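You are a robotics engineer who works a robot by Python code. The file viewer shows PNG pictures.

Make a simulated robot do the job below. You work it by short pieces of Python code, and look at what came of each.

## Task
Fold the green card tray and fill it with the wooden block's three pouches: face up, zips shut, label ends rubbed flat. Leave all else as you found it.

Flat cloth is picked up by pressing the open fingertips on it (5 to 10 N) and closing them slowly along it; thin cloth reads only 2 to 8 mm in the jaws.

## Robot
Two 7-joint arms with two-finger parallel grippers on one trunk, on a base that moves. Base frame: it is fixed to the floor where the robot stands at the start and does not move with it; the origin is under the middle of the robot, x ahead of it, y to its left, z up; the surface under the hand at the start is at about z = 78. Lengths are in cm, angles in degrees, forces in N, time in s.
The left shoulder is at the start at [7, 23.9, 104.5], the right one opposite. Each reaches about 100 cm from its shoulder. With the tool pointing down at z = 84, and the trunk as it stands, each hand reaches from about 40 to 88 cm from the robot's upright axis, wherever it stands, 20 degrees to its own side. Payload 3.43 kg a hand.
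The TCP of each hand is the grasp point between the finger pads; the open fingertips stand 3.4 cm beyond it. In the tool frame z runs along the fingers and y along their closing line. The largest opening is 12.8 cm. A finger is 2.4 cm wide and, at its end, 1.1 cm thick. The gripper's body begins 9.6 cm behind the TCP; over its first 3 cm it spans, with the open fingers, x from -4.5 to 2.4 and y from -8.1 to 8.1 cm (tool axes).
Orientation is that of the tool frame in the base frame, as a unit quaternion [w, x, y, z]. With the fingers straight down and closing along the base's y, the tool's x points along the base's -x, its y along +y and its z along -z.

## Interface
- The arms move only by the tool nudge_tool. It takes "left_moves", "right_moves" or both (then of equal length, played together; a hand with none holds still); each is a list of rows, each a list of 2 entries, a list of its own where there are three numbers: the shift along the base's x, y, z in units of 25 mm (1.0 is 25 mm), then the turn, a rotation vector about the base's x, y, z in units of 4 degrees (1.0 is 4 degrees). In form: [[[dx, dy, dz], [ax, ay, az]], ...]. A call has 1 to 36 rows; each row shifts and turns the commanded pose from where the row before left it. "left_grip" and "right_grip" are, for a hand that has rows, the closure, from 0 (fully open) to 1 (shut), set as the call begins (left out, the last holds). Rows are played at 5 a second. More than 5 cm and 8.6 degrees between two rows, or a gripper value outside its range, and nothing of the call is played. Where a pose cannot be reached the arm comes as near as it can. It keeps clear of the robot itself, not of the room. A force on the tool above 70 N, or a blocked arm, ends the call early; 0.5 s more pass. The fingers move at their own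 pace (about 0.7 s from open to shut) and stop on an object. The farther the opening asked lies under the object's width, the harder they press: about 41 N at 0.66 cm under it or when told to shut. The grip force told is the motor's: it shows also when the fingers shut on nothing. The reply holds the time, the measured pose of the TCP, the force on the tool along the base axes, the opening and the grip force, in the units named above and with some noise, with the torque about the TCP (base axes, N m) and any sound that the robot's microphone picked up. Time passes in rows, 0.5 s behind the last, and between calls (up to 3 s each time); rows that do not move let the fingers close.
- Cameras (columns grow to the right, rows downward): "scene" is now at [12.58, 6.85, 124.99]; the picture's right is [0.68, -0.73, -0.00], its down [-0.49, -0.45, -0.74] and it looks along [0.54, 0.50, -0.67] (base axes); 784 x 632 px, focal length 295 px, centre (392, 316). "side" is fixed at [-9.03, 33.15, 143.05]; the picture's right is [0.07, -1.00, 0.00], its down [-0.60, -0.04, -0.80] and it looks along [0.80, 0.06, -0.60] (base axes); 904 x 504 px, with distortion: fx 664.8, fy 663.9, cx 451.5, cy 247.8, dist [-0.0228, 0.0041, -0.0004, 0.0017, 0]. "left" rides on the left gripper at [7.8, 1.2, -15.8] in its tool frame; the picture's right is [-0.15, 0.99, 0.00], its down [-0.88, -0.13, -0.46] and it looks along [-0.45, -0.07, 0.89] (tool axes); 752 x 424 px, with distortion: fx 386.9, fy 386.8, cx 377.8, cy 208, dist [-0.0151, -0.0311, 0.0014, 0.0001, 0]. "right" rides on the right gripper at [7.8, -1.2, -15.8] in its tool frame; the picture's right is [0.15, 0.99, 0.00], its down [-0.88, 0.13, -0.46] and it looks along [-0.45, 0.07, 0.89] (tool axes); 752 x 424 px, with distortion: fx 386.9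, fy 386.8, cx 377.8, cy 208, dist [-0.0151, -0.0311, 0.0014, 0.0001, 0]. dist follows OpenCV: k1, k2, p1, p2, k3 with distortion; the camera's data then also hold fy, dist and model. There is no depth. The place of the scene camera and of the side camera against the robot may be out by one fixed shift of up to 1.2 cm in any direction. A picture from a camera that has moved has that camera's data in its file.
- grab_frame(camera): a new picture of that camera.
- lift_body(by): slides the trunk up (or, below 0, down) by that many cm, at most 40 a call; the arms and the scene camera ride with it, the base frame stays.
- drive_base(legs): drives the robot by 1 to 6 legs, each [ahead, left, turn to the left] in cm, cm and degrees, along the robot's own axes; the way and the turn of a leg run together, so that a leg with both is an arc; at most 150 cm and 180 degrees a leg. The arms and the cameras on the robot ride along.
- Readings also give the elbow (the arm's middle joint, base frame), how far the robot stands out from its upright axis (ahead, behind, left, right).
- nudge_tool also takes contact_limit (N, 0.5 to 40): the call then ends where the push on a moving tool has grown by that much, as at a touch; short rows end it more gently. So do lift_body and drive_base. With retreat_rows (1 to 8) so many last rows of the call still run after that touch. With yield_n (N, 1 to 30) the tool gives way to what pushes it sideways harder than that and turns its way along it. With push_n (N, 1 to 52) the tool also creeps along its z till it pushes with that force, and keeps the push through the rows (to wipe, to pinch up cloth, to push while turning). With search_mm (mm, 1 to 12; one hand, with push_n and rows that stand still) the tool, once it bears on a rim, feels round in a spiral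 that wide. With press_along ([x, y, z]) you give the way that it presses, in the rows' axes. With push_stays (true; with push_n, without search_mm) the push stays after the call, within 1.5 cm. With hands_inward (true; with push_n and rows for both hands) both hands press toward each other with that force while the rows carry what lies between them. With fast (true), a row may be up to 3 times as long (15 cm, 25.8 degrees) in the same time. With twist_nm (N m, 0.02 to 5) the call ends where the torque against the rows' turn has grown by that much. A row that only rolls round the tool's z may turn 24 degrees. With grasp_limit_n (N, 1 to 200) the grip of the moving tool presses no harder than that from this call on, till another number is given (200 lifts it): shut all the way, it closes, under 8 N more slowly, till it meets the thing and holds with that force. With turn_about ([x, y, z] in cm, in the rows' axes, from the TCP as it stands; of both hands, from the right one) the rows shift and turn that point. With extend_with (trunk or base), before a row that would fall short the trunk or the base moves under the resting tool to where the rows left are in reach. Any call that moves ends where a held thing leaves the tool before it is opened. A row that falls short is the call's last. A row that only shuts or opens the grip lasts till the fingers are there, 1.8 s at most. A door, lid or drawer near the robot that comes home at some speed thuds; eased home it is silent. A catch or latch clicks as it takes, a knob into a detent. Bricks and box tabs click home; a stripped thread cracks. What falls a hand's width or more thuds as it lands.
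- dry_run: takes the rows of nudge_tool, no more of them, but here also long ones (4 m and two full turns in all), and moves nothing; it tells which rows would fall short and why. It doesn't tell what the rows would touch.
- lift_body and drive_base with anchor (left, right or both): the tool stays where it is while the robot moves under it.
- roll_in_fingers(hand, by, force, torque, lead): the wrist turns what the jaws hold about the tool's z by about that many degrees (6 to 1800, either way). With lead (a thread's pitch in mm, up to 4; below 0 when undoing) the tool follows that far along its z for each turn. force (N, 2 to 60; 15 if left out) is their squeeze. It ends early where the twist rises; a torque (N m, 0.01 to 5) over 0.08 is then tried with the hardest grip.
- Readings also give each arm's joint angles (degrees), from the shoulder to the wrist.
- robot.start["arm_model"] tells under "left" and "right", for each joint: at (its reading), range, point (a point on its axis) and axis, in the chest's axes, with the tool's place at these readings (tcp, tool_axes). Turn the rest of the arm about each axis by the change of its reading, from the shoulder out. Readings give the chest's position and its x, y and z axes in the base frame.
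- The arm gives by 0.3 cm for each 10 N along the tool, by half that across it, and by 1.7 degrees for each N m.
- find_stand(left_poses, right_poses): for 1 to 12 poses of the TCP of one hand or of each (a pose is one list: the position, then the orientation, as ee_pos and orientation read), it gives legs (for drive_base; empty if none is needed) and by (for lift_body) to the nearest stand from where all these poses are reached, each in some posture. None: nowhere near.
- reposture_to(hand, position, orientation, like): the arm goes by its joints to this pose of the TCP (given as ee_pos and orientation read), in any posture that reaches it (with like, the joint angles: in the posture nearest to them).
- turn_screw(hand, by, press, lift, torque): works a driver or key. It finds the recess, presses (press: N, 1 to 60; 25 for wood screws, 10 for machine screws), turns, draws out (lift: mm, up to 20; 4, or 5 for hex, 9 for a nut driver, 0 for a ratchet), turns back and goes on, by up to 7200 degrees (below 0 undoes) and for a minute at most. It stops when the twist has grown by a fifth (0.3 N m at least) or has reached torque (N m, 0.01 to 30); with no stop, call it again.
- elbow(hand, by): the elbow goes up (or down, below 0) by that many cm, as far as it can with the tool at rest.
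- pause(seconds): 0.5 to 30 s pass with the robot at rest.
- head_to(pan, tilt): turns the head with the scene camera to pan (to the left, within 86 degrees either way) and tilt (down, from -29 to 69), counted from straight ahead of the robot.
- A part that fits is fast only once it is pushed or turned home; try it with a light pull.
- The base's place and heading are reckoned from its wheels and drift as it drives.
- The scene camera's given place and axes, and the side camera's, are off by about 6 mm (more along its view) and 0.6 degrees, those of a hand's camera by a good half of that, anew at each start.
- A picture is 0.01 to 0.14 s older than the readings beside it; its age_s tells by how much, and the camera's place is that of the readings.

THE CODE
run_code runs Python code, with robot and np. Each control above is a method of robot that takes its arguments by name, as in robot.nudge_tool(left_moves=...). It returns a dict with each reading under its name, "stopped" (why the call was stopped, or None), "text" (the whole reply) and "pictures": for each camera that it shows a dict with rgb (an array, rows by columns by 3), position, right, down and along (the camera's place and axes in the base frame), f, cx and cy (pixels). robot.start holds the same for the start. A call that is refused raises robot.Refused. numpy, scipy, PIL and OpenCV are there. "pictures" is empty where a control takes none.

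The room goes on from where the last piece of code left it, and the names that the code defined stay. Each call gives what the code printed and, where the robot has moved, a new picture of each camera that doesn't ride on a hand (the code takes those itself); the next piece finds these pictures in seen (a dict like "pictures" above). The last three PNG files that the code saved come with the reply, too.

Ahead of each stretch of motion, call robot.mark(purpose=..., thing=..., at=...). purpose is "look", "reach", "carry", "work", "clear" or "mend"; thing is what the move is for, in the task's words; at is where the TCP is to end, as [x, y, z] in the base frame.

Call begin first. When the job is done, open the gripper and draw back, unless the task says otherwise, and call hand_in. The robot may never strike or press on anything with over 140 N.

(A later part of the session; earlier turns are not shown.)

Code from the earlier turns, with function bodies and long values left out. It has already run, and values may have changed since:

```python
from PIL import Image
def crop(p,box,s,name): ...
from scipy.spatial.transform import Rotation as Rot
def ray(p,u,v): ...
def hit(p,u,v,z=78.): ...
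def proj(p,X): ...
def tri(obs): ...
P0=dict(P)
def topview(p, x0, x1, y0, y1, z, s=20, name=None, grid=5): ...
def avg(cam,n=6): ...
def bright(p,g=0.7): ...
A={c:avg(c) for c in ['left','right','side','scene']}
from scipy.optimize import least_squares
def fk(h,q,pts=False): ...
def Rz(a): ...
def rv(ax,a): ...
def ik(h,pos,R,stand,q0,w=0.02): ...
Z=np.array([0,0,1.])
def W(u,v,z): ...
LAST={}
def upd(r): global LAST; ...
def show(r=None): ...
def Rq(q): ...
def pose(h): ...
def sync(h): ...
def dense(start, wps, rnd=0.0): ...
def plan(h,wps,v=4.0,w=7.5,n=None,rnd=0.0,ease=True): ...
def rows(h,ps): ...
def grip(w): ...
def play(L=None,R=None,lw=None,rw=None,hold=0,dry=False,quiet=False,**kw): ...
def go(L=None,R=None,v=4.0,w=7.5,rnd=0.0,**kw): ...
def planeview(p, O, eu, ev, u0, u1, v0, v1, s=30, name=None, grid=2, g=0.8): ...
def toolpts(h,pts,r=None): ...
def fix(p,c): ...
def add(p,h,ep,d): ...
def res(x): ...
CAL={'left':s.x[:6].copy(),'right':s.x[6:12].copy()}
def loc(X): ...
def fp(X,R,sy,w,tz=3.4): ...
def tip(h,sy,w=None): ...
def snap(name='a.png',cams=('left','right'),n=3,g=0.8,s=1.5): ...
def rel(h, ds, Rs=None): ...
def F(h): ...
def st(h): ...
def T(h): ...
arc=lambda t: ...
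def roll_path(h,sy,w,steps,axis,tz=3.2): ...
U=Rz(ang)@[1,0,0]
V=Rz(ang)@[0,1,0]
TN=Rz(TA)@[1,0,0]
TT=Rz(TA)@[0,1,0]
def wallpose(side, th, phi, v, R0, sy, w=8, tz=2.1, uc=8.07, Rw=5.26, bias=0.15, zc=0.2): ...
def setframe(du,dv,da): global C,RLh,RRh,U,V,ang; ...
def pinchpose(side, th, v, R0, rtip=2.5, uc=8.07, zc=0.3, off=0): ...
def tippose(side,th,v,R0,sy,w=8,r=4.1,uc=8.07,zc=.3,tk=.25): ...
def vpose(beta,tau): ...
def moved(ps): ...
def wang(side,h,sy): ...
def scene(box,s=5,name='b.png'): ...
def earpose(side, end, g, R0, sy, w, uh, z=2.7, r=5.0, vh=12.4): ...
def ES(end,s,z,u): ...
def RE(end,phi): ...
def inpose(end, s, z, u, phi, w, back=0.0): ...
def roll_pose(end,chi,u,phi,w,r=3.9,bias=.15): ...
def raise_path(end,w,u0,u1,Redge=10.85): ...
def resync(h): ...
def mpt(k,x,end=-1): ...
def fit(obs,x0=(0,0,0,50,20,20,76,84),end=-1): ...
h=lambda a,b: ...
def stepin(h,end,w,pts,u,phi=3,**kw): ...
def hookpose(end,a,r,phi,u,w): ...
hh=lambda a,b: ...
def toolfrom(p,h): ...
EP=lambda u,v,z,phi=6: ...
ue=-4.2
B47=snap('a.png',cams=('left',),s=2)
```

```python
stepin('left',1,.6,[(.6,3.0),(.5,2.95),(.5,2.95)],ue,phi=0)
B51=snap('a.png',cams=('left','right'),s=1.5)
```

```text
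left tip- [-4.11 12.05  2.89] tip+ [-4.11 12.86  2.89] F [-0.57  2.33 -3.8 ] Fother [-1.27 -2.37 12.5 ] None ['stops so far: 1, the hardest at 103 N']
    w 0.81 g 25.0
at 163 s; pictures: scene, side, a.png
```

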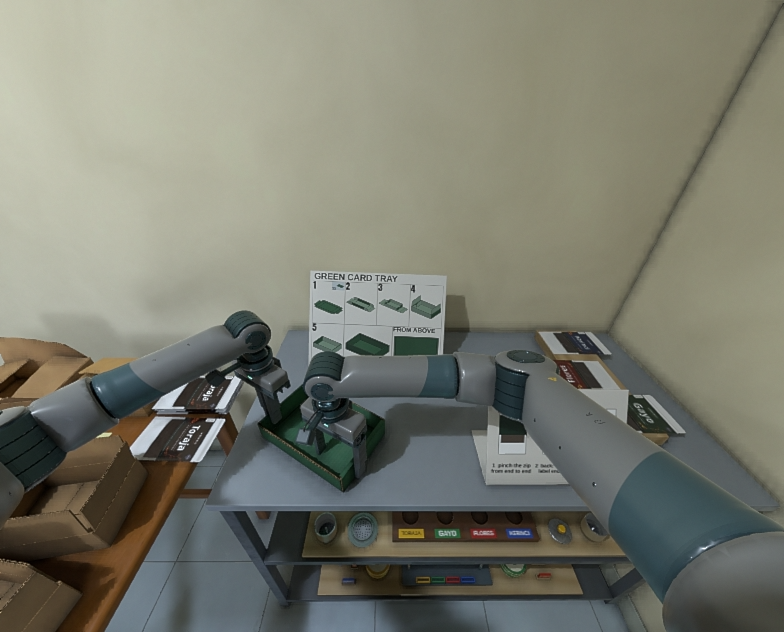

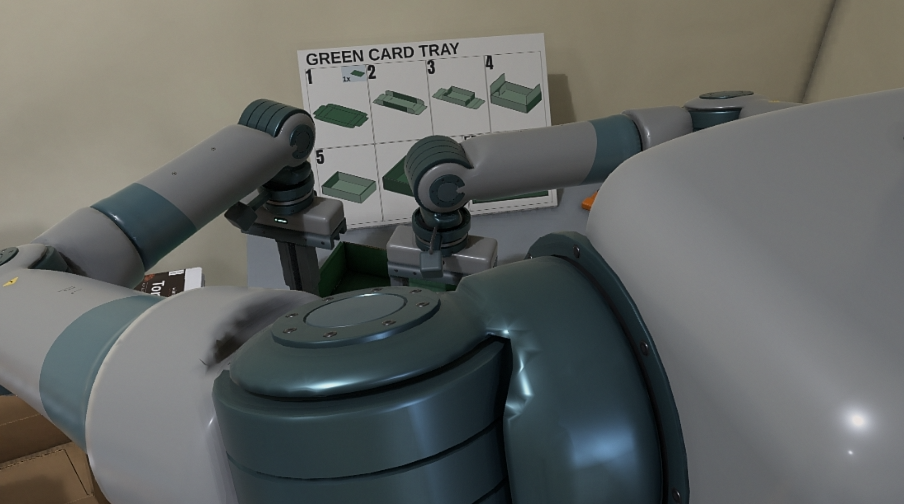

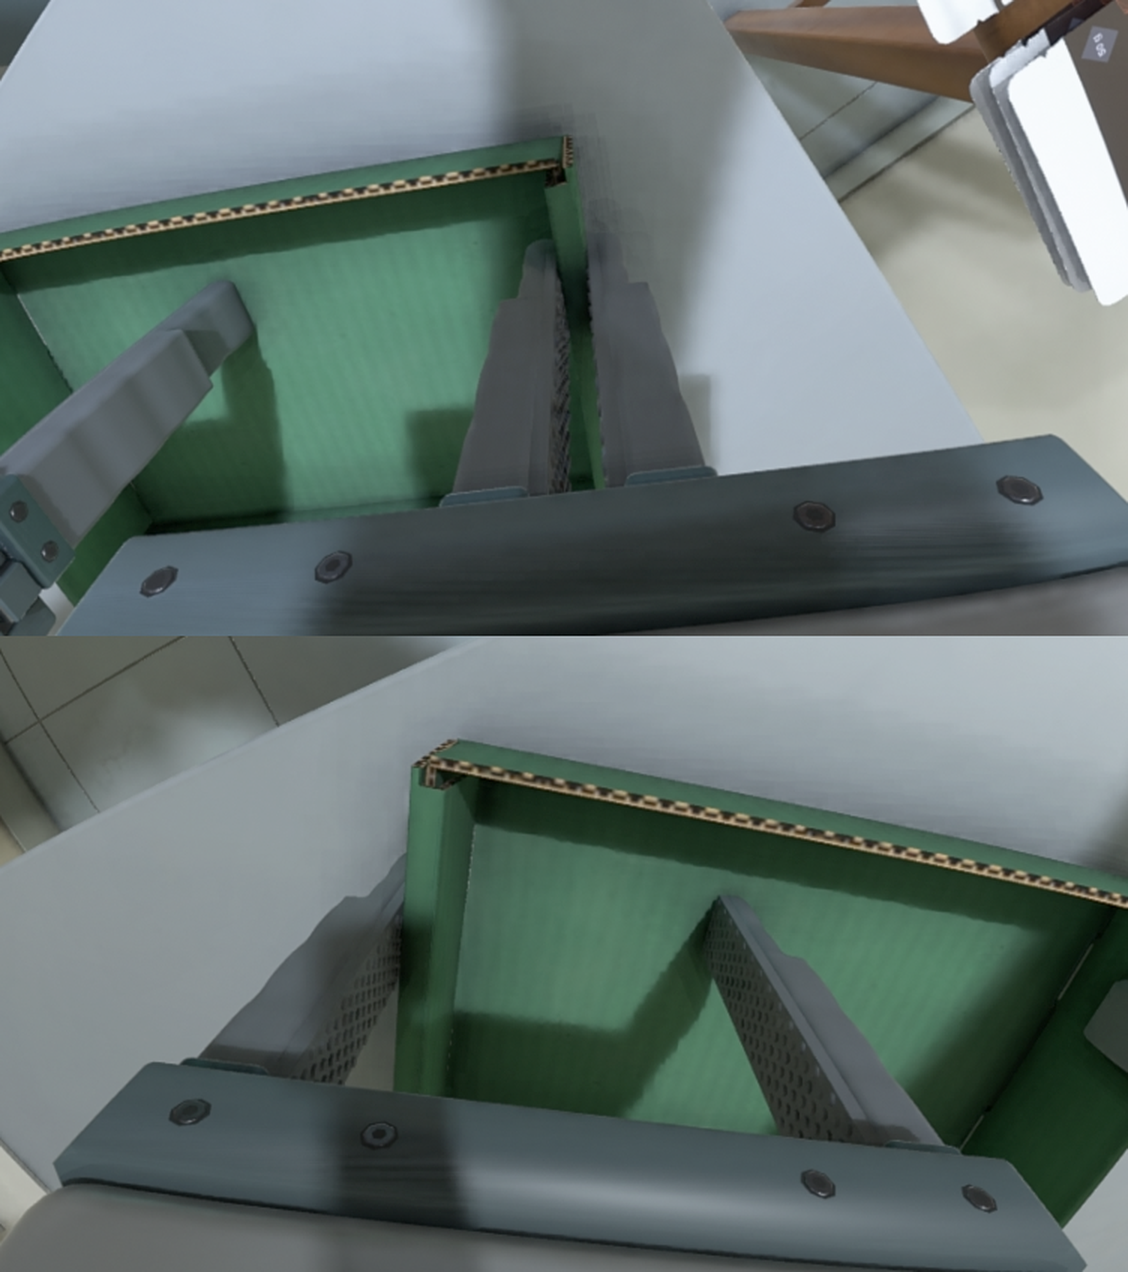

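```python
robot.mark(purpose='work',thing='green card tray, left tabs pressed into their slots',at=list(inpose(1,.5,1.4,ue,0,.6)[0]))
stepin('left',1,.6,[(.5,z_) for z_ in (2.6,2.3,2.0,1.7,1.4)],ue,phi=0)
B52=snap('a.png',cams=('left','right'),s=1.5)
```

```text
left tip- [-4.16 12.16  2.61] tip+ [-4.16 13.02  2.61] F [-7.44  0.54 25.1 ] Fother [ 1.58  0.7  13.5 ] None ['heard: click, click', 'stops so far: 1, the hardest at 103 N']
    w 0.86 g 25.8
at 165 s; pictures: scene, side, a.png
```

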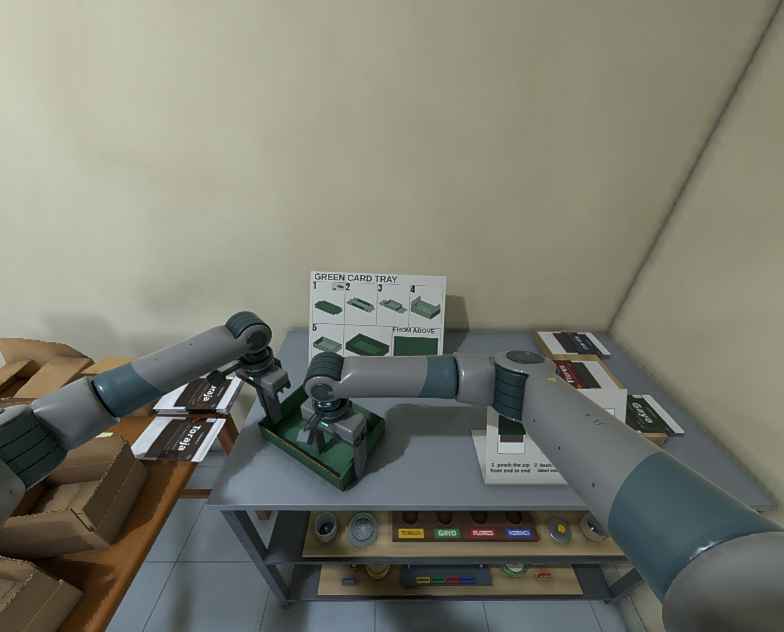

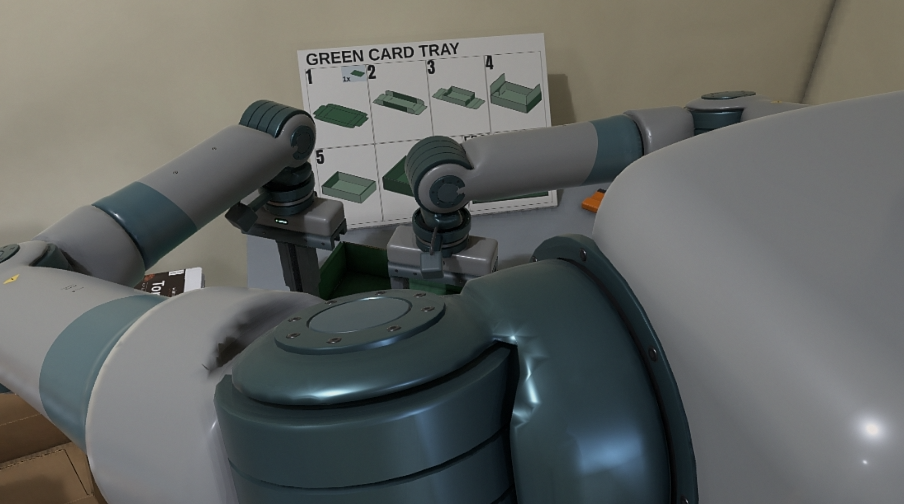

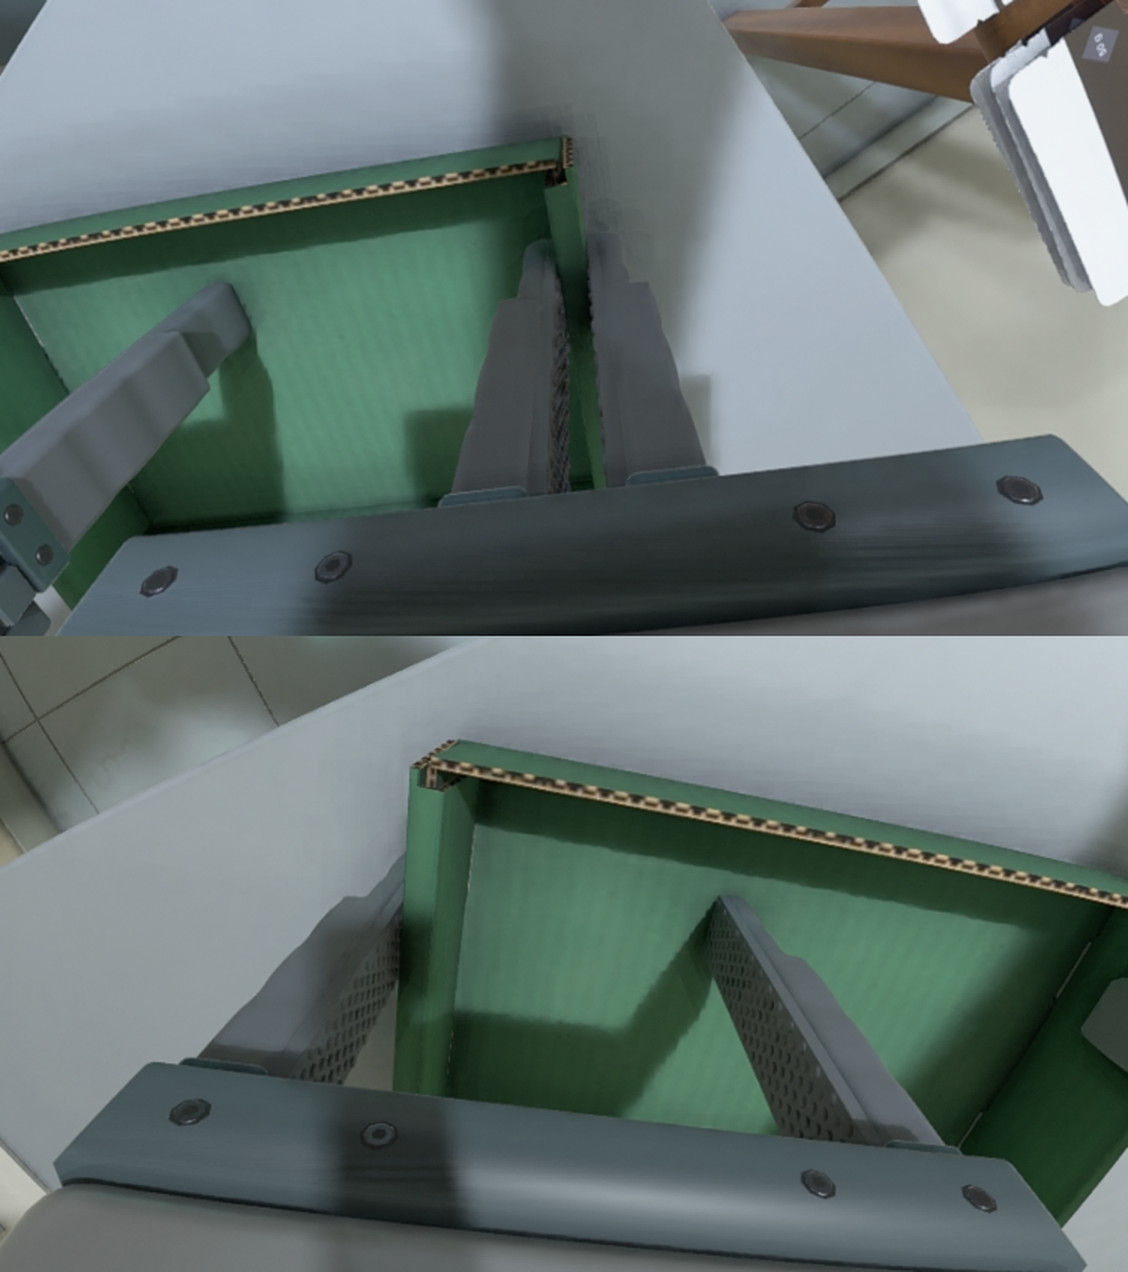

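```python
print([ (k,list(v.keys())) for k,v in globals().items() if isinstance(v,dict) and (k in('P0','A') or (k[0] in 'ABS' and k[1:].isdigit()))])
Image.fromarray(P0['side']['rgb']).resize((1356,756),Image.LANCZOS).save('a.png')
Image.fromarray(P0['scene']['rgb']).resize((1176,948),Image.LANCZOS).save('b.png')
print(LAST['text'])
```

```text
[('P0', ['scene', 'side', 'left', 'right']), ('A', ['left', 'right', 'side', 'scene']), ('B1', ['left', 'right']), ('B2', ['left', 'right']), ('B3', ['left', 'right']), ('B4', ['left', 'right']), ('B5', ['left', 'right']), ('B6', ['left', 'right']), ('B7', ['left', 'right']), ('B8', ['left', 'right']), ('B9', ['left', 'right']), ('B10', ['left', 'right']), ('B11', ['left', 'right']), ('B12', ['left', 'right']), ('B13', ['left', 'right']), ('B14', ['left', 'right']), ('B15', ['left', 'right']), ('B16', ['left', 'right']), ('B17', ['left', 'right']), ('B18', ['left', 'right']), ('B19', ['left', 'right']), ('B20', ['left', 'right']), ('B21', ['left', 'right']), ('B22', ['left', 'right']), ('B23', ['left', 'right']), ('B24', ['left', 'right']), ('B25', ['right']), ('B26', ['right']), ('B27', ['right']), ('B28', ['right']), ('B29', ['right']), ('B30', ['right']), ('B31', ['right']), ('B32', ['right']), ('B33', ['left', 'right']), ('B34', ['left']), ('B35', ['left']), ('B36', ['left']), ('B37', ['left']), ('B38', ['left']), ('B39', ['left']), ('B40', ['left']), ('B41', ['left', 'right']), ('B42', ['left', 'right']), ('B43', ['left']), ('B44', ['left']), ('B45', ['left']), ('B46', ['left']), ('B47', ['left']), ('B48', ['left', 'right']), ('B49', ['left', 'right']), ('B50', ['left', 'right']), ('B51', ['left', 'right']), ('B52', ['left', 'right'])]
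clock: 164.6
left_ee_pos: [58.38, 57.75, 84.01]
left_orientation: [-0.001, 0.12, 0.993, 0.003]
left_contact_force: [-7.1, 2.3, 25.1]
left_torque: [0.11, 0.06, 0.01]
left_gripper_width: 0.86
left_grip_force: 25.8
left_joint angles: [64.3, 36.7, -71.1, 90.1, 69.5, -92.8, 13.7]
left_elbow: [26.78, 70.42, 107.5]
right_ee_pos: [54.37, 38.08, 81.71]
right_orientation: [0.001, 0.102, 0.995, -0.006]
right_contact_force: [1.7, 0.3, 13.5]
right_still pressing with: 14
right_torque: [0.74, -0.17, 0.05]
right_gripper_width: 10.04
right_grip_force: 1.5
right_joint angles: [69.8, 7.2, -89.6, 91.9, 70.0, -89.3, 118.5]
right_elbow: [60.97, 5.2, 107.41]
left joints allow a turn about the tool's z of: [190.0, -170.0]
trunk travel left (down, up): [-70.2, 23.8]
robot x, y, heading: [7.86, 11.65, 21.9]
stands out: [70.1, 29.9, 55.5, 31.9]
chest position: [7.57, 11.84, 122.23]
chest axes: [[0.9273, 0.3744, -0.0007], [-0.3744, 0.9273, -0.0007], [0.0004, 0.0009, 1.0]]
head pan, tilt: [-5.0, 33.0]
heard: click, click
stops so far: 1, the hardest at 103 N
at 165 s; pictures: a.png, b.png
```

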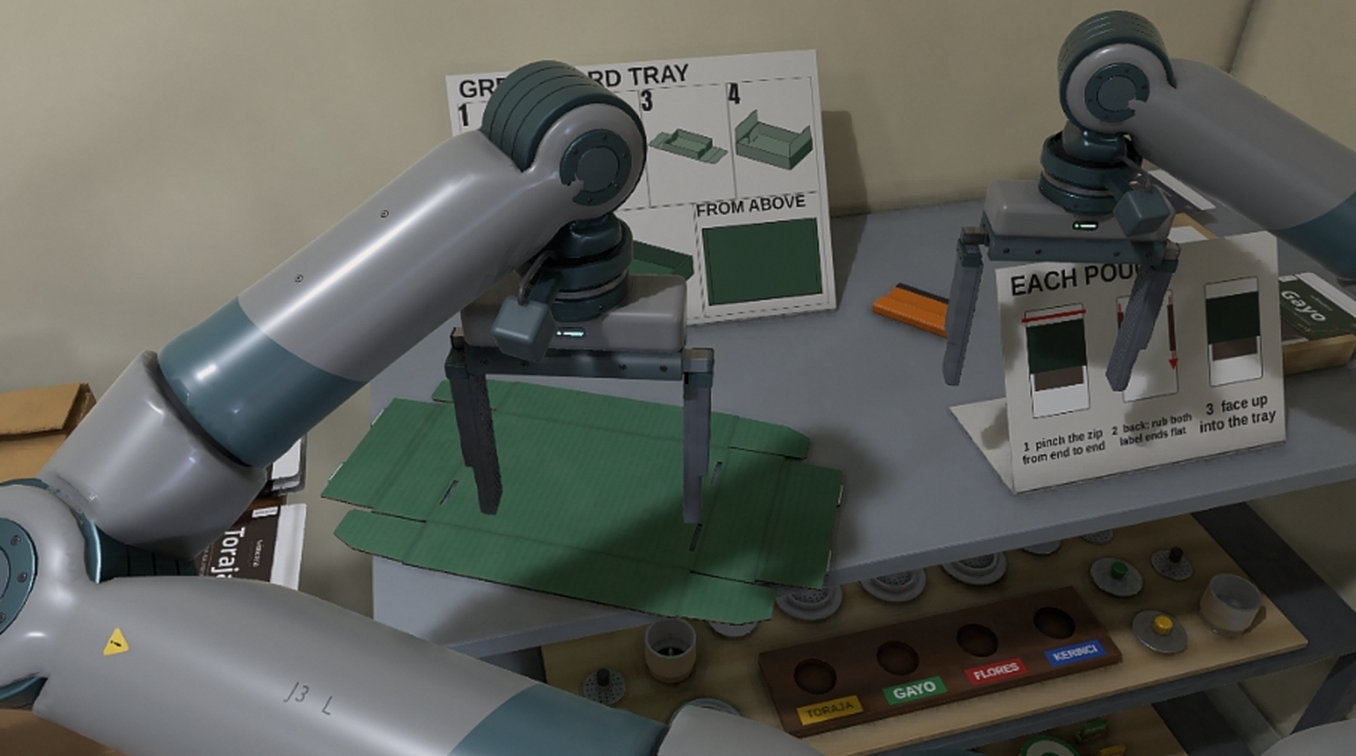

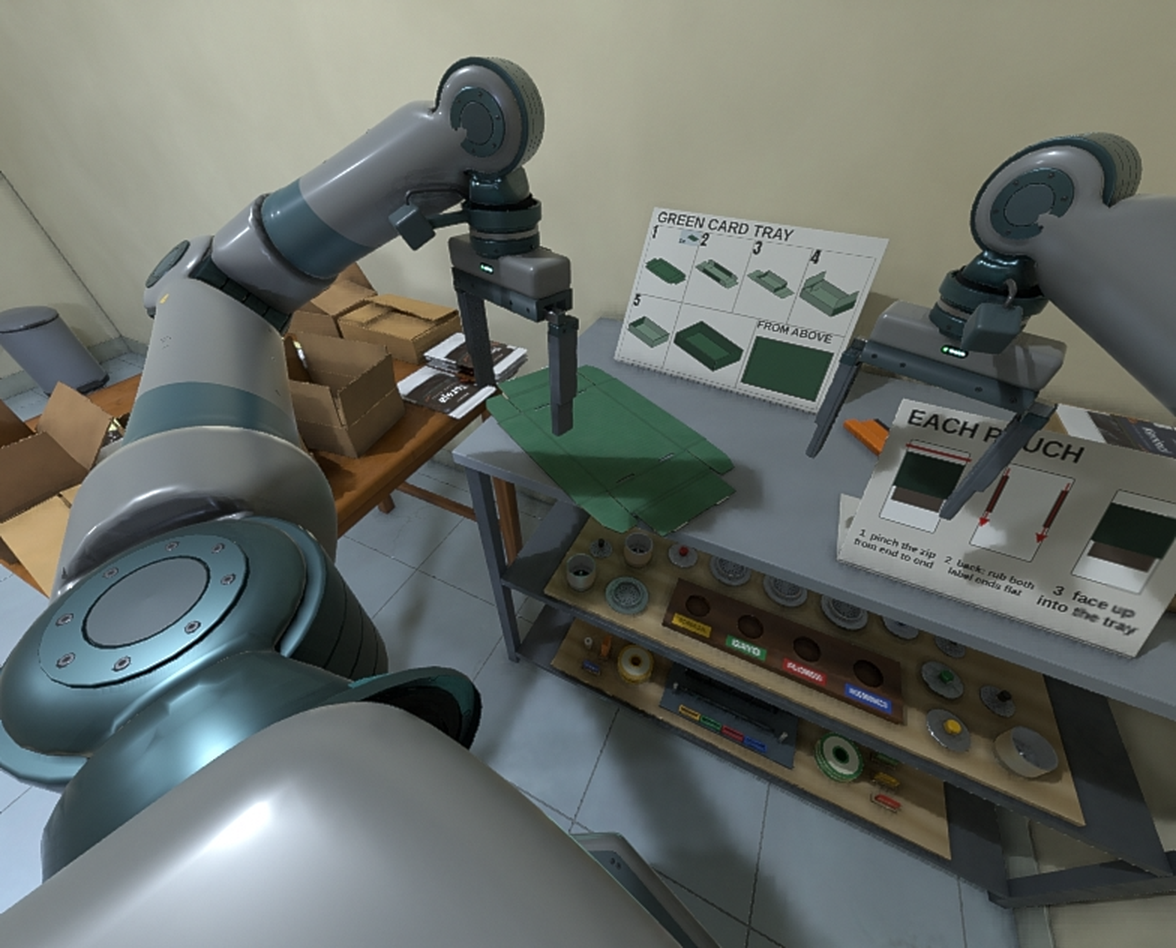

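```python
a=Image.fromarray(bright(A['side'],.8)['rgb']).crop((640,100,904,340)).resize((1320,1200),Image.LANCZOS); a.save('a.png')
a=Image.fromarray(bright(A['scene'],.8)['rgb']).crop((560,250,784,450)).resize((1344,1200),Image.LANCZOS); a.save('b.png')
sc=avg('scene',6)
Image.fromarray(bright(sc,.8)['rgb']).crop((510,310,730,470)).resize((1540,1120),Image.LANCZOS).save('c.png')
```

```text
at 165 s; pictures: a.png, b.png, c.png
```

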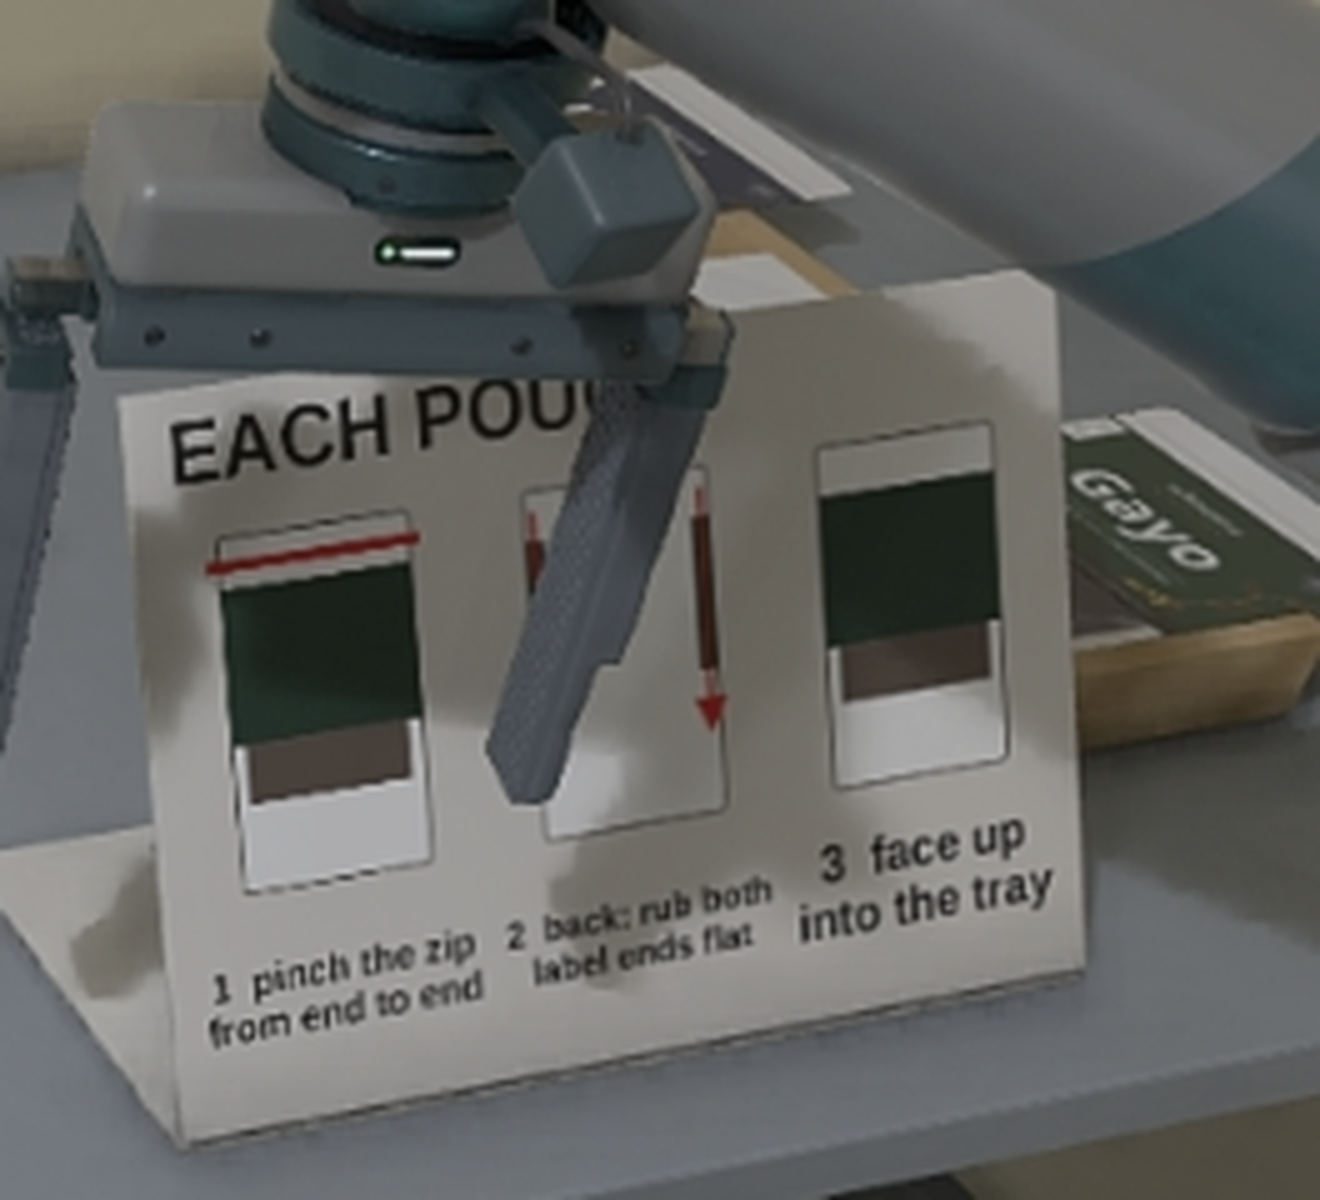

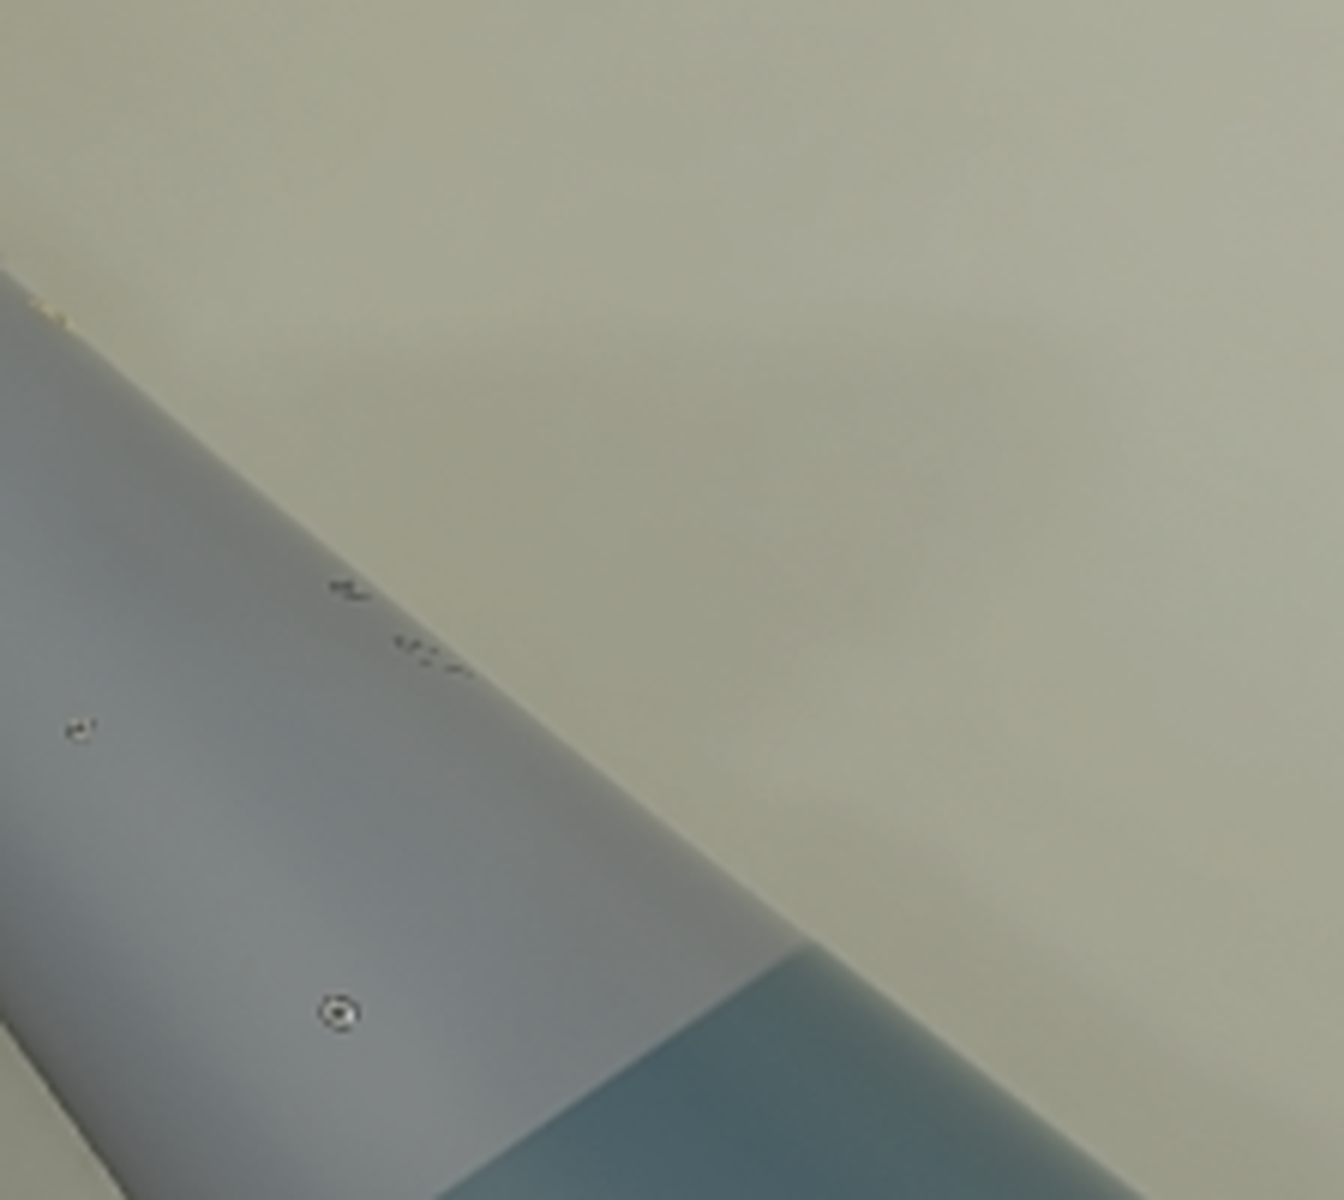

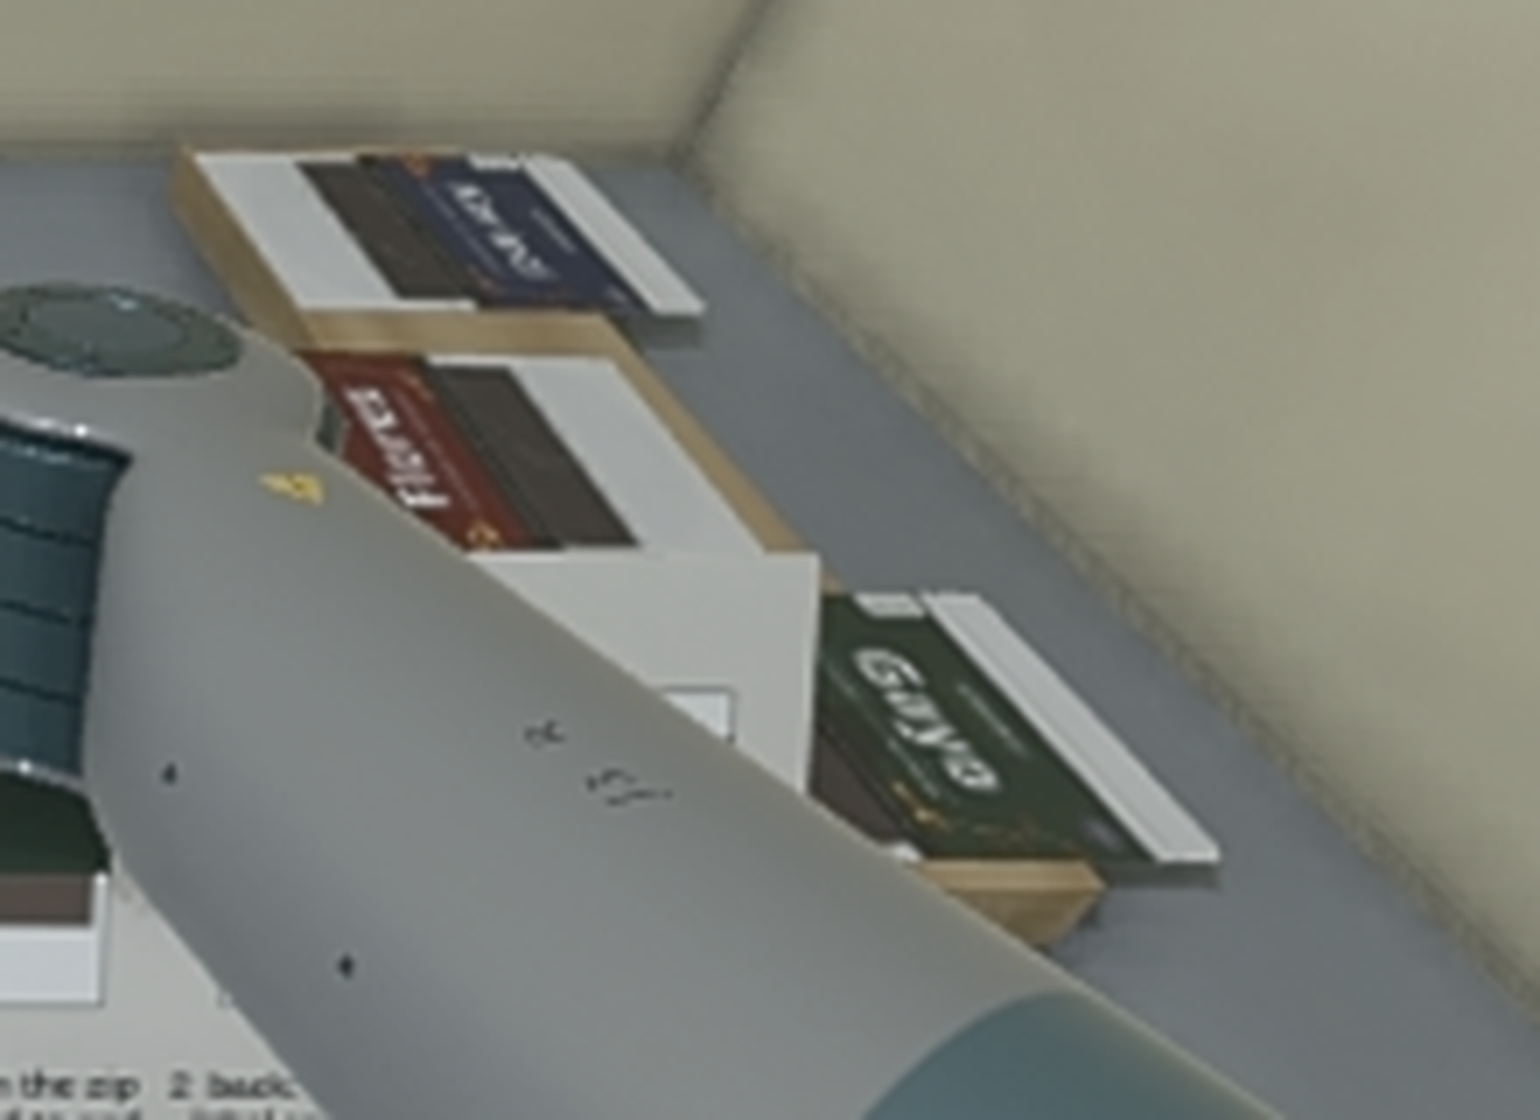

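```python
def tl(X): X=np.array(X); return np.array([X@TN,X@TT,X[2]])
def TW(n,t,z): return TN*n+TT*t+Z*z
sd=A['side']
for nm,a,b in [('gayo far zip',(874,182),(649.3,394.6)),('ker near zip',(810,138),(610.7,355)),('sign top right',(640+1050/5,100+272/5),(510+820/7,310+555/7)),('block near right top',(903.5,223),(510+1103/7,310+882/7))]:
    X,e=tri([(sd,*a),(sc,*b)]); print(nm,tl(X),e,'side@82.5',tl(hit(sd,*a,82.5)),'scene@82.5',tl(hit(sc,*b,82.5)))
print('block front bottom',tl(hit(sd,640+1085/5,100+750/5,78.05)),tl(hit(sd,640+1280/5,100+715/5,78.05)),'top',[tl(hit(sd,640+1080/5,100+660/5,z_)) for z_ in (81,82,83)])
for u_,v_ in [(-8.4,-12.8),(-8.4,12.8),(8.4,12.8),(8.4,-12.8)]: print(tl(W(u_,v_,0)))
m=robot.start['arm_model']
for h_ in ('left','right'): print(h_,m[h_])
# scene check with known points
for nm,X in [('tray NR top',W(-8.3,-12.8,5.5)),('tray FR top',W(8.3,-12.8,5.5)),('tray NL top',W(-8.3,12.7,5.5)),('tray NR bot',W(-8.3,-12.8,0)),('table FL',TW(54,46.1,78.05))]: print(nm,proj(sc,X))
Image.fromarray(bright(sc,.8)['rgb']).crop((190,360,420,530)).resize((1380,1020),Image.LANCZOS).save('a.png')
```

```text
gayo far zip [ 82.96 -64.47  80.23] [0.06, 0.06] side@82.5 [ 79.98 -60.96  82.5 ] scene@82.5 [ 80.98 -61.81  82.5 ]
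ker near zip [ 99.78 -63.88  80.54] [0.13, 0.13] side@82.5 [ 96.8  -60.72  82.5 ] scene@82.5 [ 97.43 -61.73  82.5 ]
sign top right [ 71.81 -44.1   94.63] [0.03, 0.03] side@82.5 [ 89.4  -63.77  82.5 ] scene@82.5 [ 82.97 -57.08  82.5 ]
block near right top [ 68.55 -56.93  82.19] [0.05, 0.05] side@82.5 [ 68.23 -56.42  82.5 ] scene@82.5 [ 68.32 -56.64  82.5 ]
block front bottom [ 68.53 -49.8   78.05] [ 68.6  -57.46  78.05] top [array([ 69.61, -49.23,  81.  ]), array([ 68.51, -47.88,  82.  ]), array([ 67.41, -46.53,  83.  ])]
[56.32 17.76 78.  ]
[69.74 39.56 78.  ]
[84.05 30.75 78.  ]
[70.62  8.95 78.  ]
left {'at': [91.26, 77.09, -58.44, 127.47, 111.45, -115.24, 55.32], 'range': [[-66.0, 170.0], [-23.0, 147.0], [-147.0, 147.0], [2.0, 144.0], [-164.0, 164.0], [-115.0, 115.0], [-172.0, 172.0]], 'point': [[6.61, 16.11, 0.09], [6.61, 23.72, 0.11], [9.49, 36.25, 0.21], [18.85, 64.86, 2.22], [26.57, 58.98, 7.92], [38.3, 41.92, 17.7], [38.33, 41.94, 12.2]], 'axis': [[0.0, -1.0, -0.0021], [-0.0256, -0.0021, 0.9997], [-0.2234, -0.9747, -0.0078], [0.5318, -0.1152, -0.839], [-0.5124, 0.745, -0.4271], [-0.822, -0.5694, -0.007], [-0.0062, -0.0034, 1.0]], 'slides': [False, False, False, False, False, False, False], 'tcp': [38.44, 42.0, -5.9], 'tool_axes': [[-1.0, -0.0006, -0.0062], [-0.0006, 1.0, 0.0034], [0.0062, 0.0034, -1.0]]}
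right {'at': [88.38, 1.65, -63.99, 81.55, 83.94, -115.31, 78.1], 'range': [[-66.0, 170.0], [-23.0, 147.0], [-147.0, 147.0], [2.0, 144.0], [-164.0, 164.0], [-115.0, 115.0], [-172.0, 172.0]], 'point': [[6.61, -16.55, 0.03], [6.61, -24.16, 0.01], [19.46, -24.53, -0.31], [49.54, -22.47, 0.39], [54.72, -13.47, 4.74], [58.91, 6.75, 14.61], [58.95, 6.76, 9.11]], 'axis': [[0.0, -1.0, -0.0021], [-0.0246, 0.0021, -0.9997], [0.9993, -0.0287, -0.0247], [0.0095, -0.4402, 0.8978], [0.1831, 0.8835, 0.4312], [0.9786, -0.2059, 0.0063], [0.007, 0.0027, -1.0]], 'slides': [False, False, False, False, False, False, False], 'tcp': [59.08, 6.81, -8.99], 'tool_axes': [[-1.0, -0.0004, -0.007], [-0.0004, 1.0, 0.0027], [0.007, 0.0027, -1.0]]}
tray NR top [[346.3 490.9]]
tray FR top [[389.77 428.51]]
tray NL top [[260.15 432.88]]
tray NR bot [[348.51 504.53]]
table FL [[204.72 519.56]]
at 165 s; pictures: a.png
```

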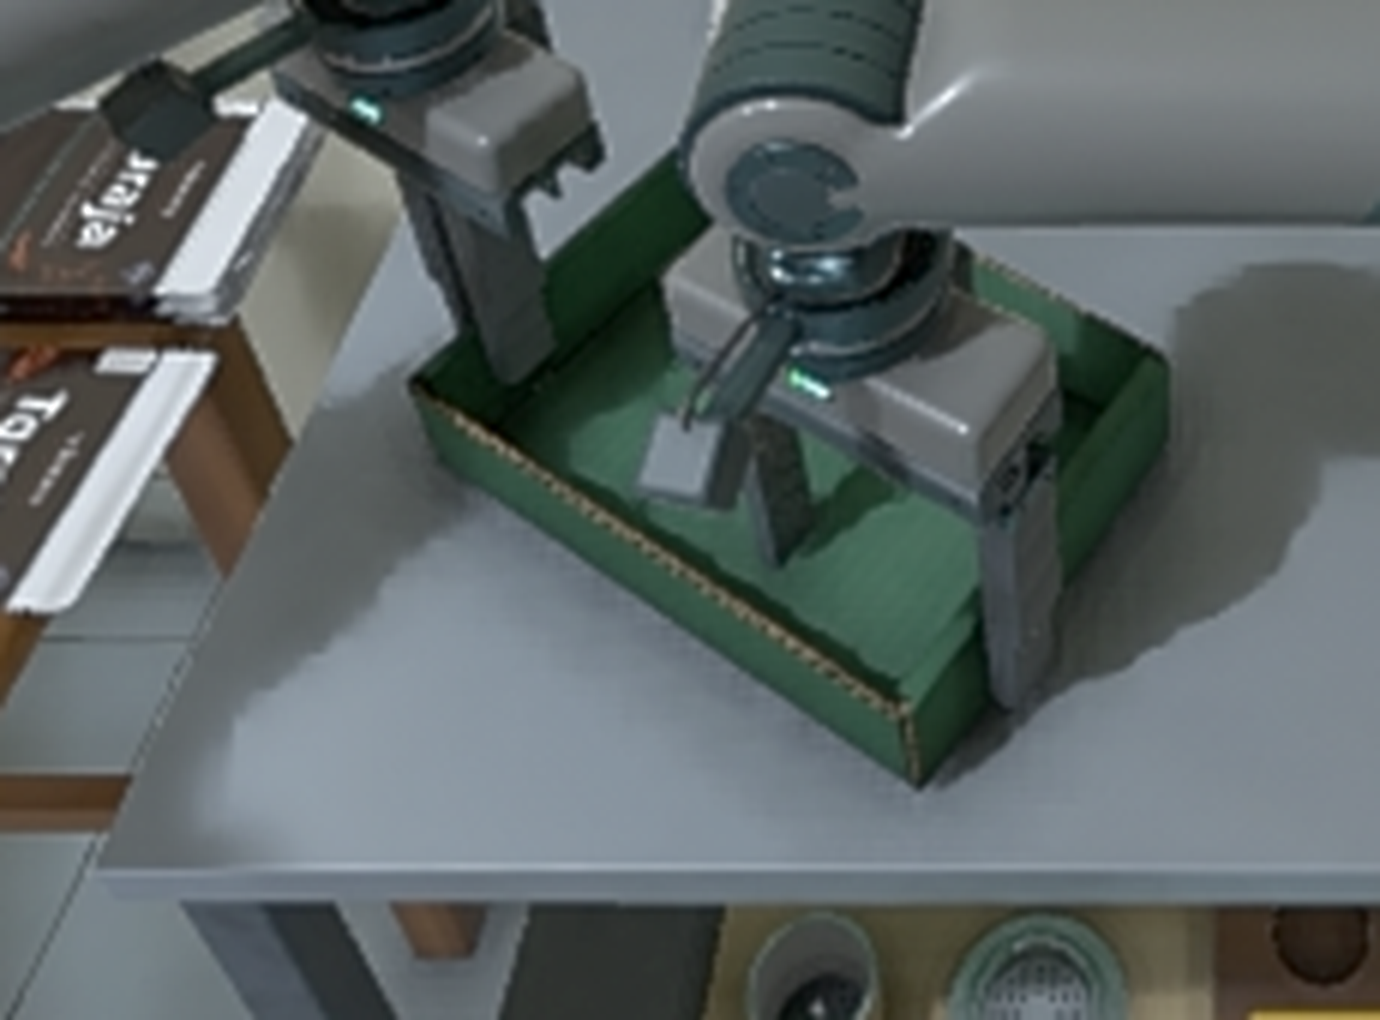

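```python
print(CAL)
zz=lambda a,b:[190+a/6-.5,360+b/6-.5]
pts=[(W(-8.6,-12.85,5.45),zz(905,708)),(W(-8.3,-12.85,0.05),zz(920,788)),(W(-8.5,12.7,5.5),zz(412,382)),(W(8.3,-12.85,5.6),zz(1165,360)),(TW(54,46.1,78.05),zz(100,868)),(tip('right',1)-U*1.2+V*0,zz(780,568)),(tip('right',-1)-U*1.2-V*1.1,zz(1010,714))]
def sfix(p,c):
    R=np.array([p['right'],p['down'],p['along']]).T; q=dict(p)
    R2=R@Rot.from_rotvec(np.radians(c[3:6])).as_matrix()
    q['position']=np.array(p['position'])+R@c[:3]; q['right'],q['down'],q['along']=R2.T; return q
def f(c):
    q=sfix(sc,c); o=[]
    for X,uv in pts: o+=list(proj(q,X)[0]-uv)
    for uv in [zz(1380,872)]: o.append((tl(hit(q,*uv,78.05))[0]-54)*4)
    return np.r_[o,c/np.array([1.2,1.2,1.5,.6,.6,.6])]
s_=least_squares(f,np.zeros(6)); SC=s_.x; print(SC,s_.fun.round(1))
scc=sfix(sc,SC)
cc=lambda a,b:[510+a/7-.5,310+b/7-.5]
for z_ in (81.5,82.5):
  print(z_)
  for nm,uv in [('K far bottom',(195,155)),('K near bottom',(300,310)),('K near zip',(705,315)),('K far zip',(560,157)),('F far bottom',(612,361)),('G far zip',(975,592)),('G near zip',(1220,862)),('blk NR',(1103,882)),('blk FL',(182,148)),('blk right',(605,315))]:
    print('  ',nm,tl(hit(scc,*cc(*uv),z_)))
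print('blk NR bottom',tl(hit(scc,*cc(1043,945),78.05)),'blk FL bottom',tl(hit(scc,*cc(168,200),78.05)),'table back right',tl(hit(scc,*cc(670,165),78.05)),'table right',tl(hit(scc,*cc(1540,1010),78.05)))
print('sign bottom left',tl(hit(scc,485,483,78.05)))
```

```text
{'left': array([-0.46, -0.13,  0.65,  0.22,  0.11,  0.16]), 'right': array([ 0.01, -0.17, -0.19,  0.14, -0.48, -0.15])}
[ 1.32  0.82 -2.34 -0.26 -0.15 -0.5 ] [ 0.1  1.9  0.7  0.6  0.4  0.3  0.8  0.3 -0.7 -0.2 -0.4 -0.  -0.5 -1.6 -1.4  1.1  0.7 -1.6 -0.4 -0.3 -0.8]
81.5
   K far bottom [110.01 -46.05  81.5 ]
   K near bottom [ 97.74 -45.85  81.5 ]
   K near zip [ 97.39 -64.8   81.5 ]
   K far zip [109.87 -65.06  81.5 ]
   F far bottom [ 94.2  -58.52  81.5 ]
   G far zip [ 80.51 -65.09  81.5 ]
   G near zip [ 68.19 -64.66  81.5 ]
   blk NR [ 67.41 -59.89  81.5 ]
   blk FL [110.63 -45.63  81.5 ]
   blk right [ 97.39 -60.07  81.5 ]
82.5
   K far bottom [108.65 -45.2   82.5 ]
   K near bottom [ 96.58 -45.    82.5 ]
   K near zip [ 96.23 -63.66  82.5 ]
   K far zip [108.51 -63.91  82.5 ]
   F far bottom [ 93.09 -57.47  82.5 ]
   G far zip [ 79.62 -63.94  82.5 ]
   G near zip [ 67.49 -63.51  82.5 ]
   blk NR [ 66.73 -58.82  82.5 ]
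   blk FL [109.26 -44.79  82.5 ]
   blk right [ 96.23 -59.    82.5 ]
blk NR bottom [ 67.27 -59.42  78.05] blk FL bottom [110.67 -45.85  78.05] table back right [113.83 -74.66  78.05] table right [ 64.75 -74.89  78.05]
sign bottom left [ 58.05 -13.48  78.05]
at 165 s; pictures: none, as the robot has not moved
```

```python
ims=[]
for k in ['B5','B9','B12','B15','B18','B21','B24','B26','B28','B30','B32','B47']:
    b=globals()[k]
    for h_ in b:
        p_=b[h_]; q=proj(p_,[7.86+25*np.cos(.38),11.65+25*np.sin(.38),25])[0]
        if -50<q[0]<800 and -80<q[1]<424: print(k,h_,q)
print([l for l in robot.start['text'].split('\n')] if 'text' in robot.start else robot.start.keys())
Image.fromarray(np.vstack([bright(B47['left'],.7)['rgb'],bright(P0['left'],.7)['rgb'],bright(P0['right'],.7)['rgb']])).save('a.png')
```

```text
B5 left [307.27 257.19]
B5 right [490.91 -78.47]
B9 left [301.18 242.88]
B9 right [527.83 -23.56]
B12 left [237.22 247.03]
B15 left [313.76 236.36]
B15 right [383.71 -59.53]
B18 left [306.98 237.16]
B18 right [510.29 -47.87]
B21 left [306.55 236.85]
B21 right [537.79   4.04]
B24 left [304.58 236.85]
B24 right [225.9 -56.5]
B26 right [247.81 -79.08]
B30 right [287.17 -77.75]
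B32 right [293.56 -76.41]
B47 left [190.36 -11.7 ]
['clock: 0.0', 'left_ee_pos: [39.24, 42.41, 98.03]', 'left_orientation: [-0.001, 0.0, 1.0, 0.0]', 'left_contact_force: [-0.7, -0.2, -0.3]', 'left_torque: [0.0, -0.02, 0.01]', 'left_gripper_width: 12.79', 'left_grip_force: 0.1', 'left_joint angles: [91.3, 77.1, -58.4, 127.5, 111.5, -115.2, 55.3]', 'left_elbow: [19.3, 64.75, 106.26]', 'right_ee_pos: [59.73, 7.28, 95.0]', 'right_orientation: [0.0, 0.0, 1.0, 0.0]', 'right_contact_force: [0.1, 0.8, -0.4]', 'right_torque: [0.04, -0.02, -0.05]', 'right_gripper_width: 12.81', 'right_grip_force: 0.1', 'right_joint angles: [88.4, 1.7, -64.0, 81.6, 83.9, -115.3, 78.1]', 'right_elbow: [49.83, -22.63, 104.6]', 'trunk travel left (down, up): [-52.5, 41.5]', 'robot x, y, heading: [0.14, 0.31, -0.2]', 'stands out: [64.5, 29.9, 73.2, 31.0]', 'chest position: [0.4, 0.35, 104.49]', 'chest axes: [[1.0, 0.0, -0.0037], [0.0, 1.0, -0.0021], [0.0037, 0.0021, 1.0]]', 'head pan, tilt: [42.7, 41.9]']
at 165 s; pictures: a.png
```

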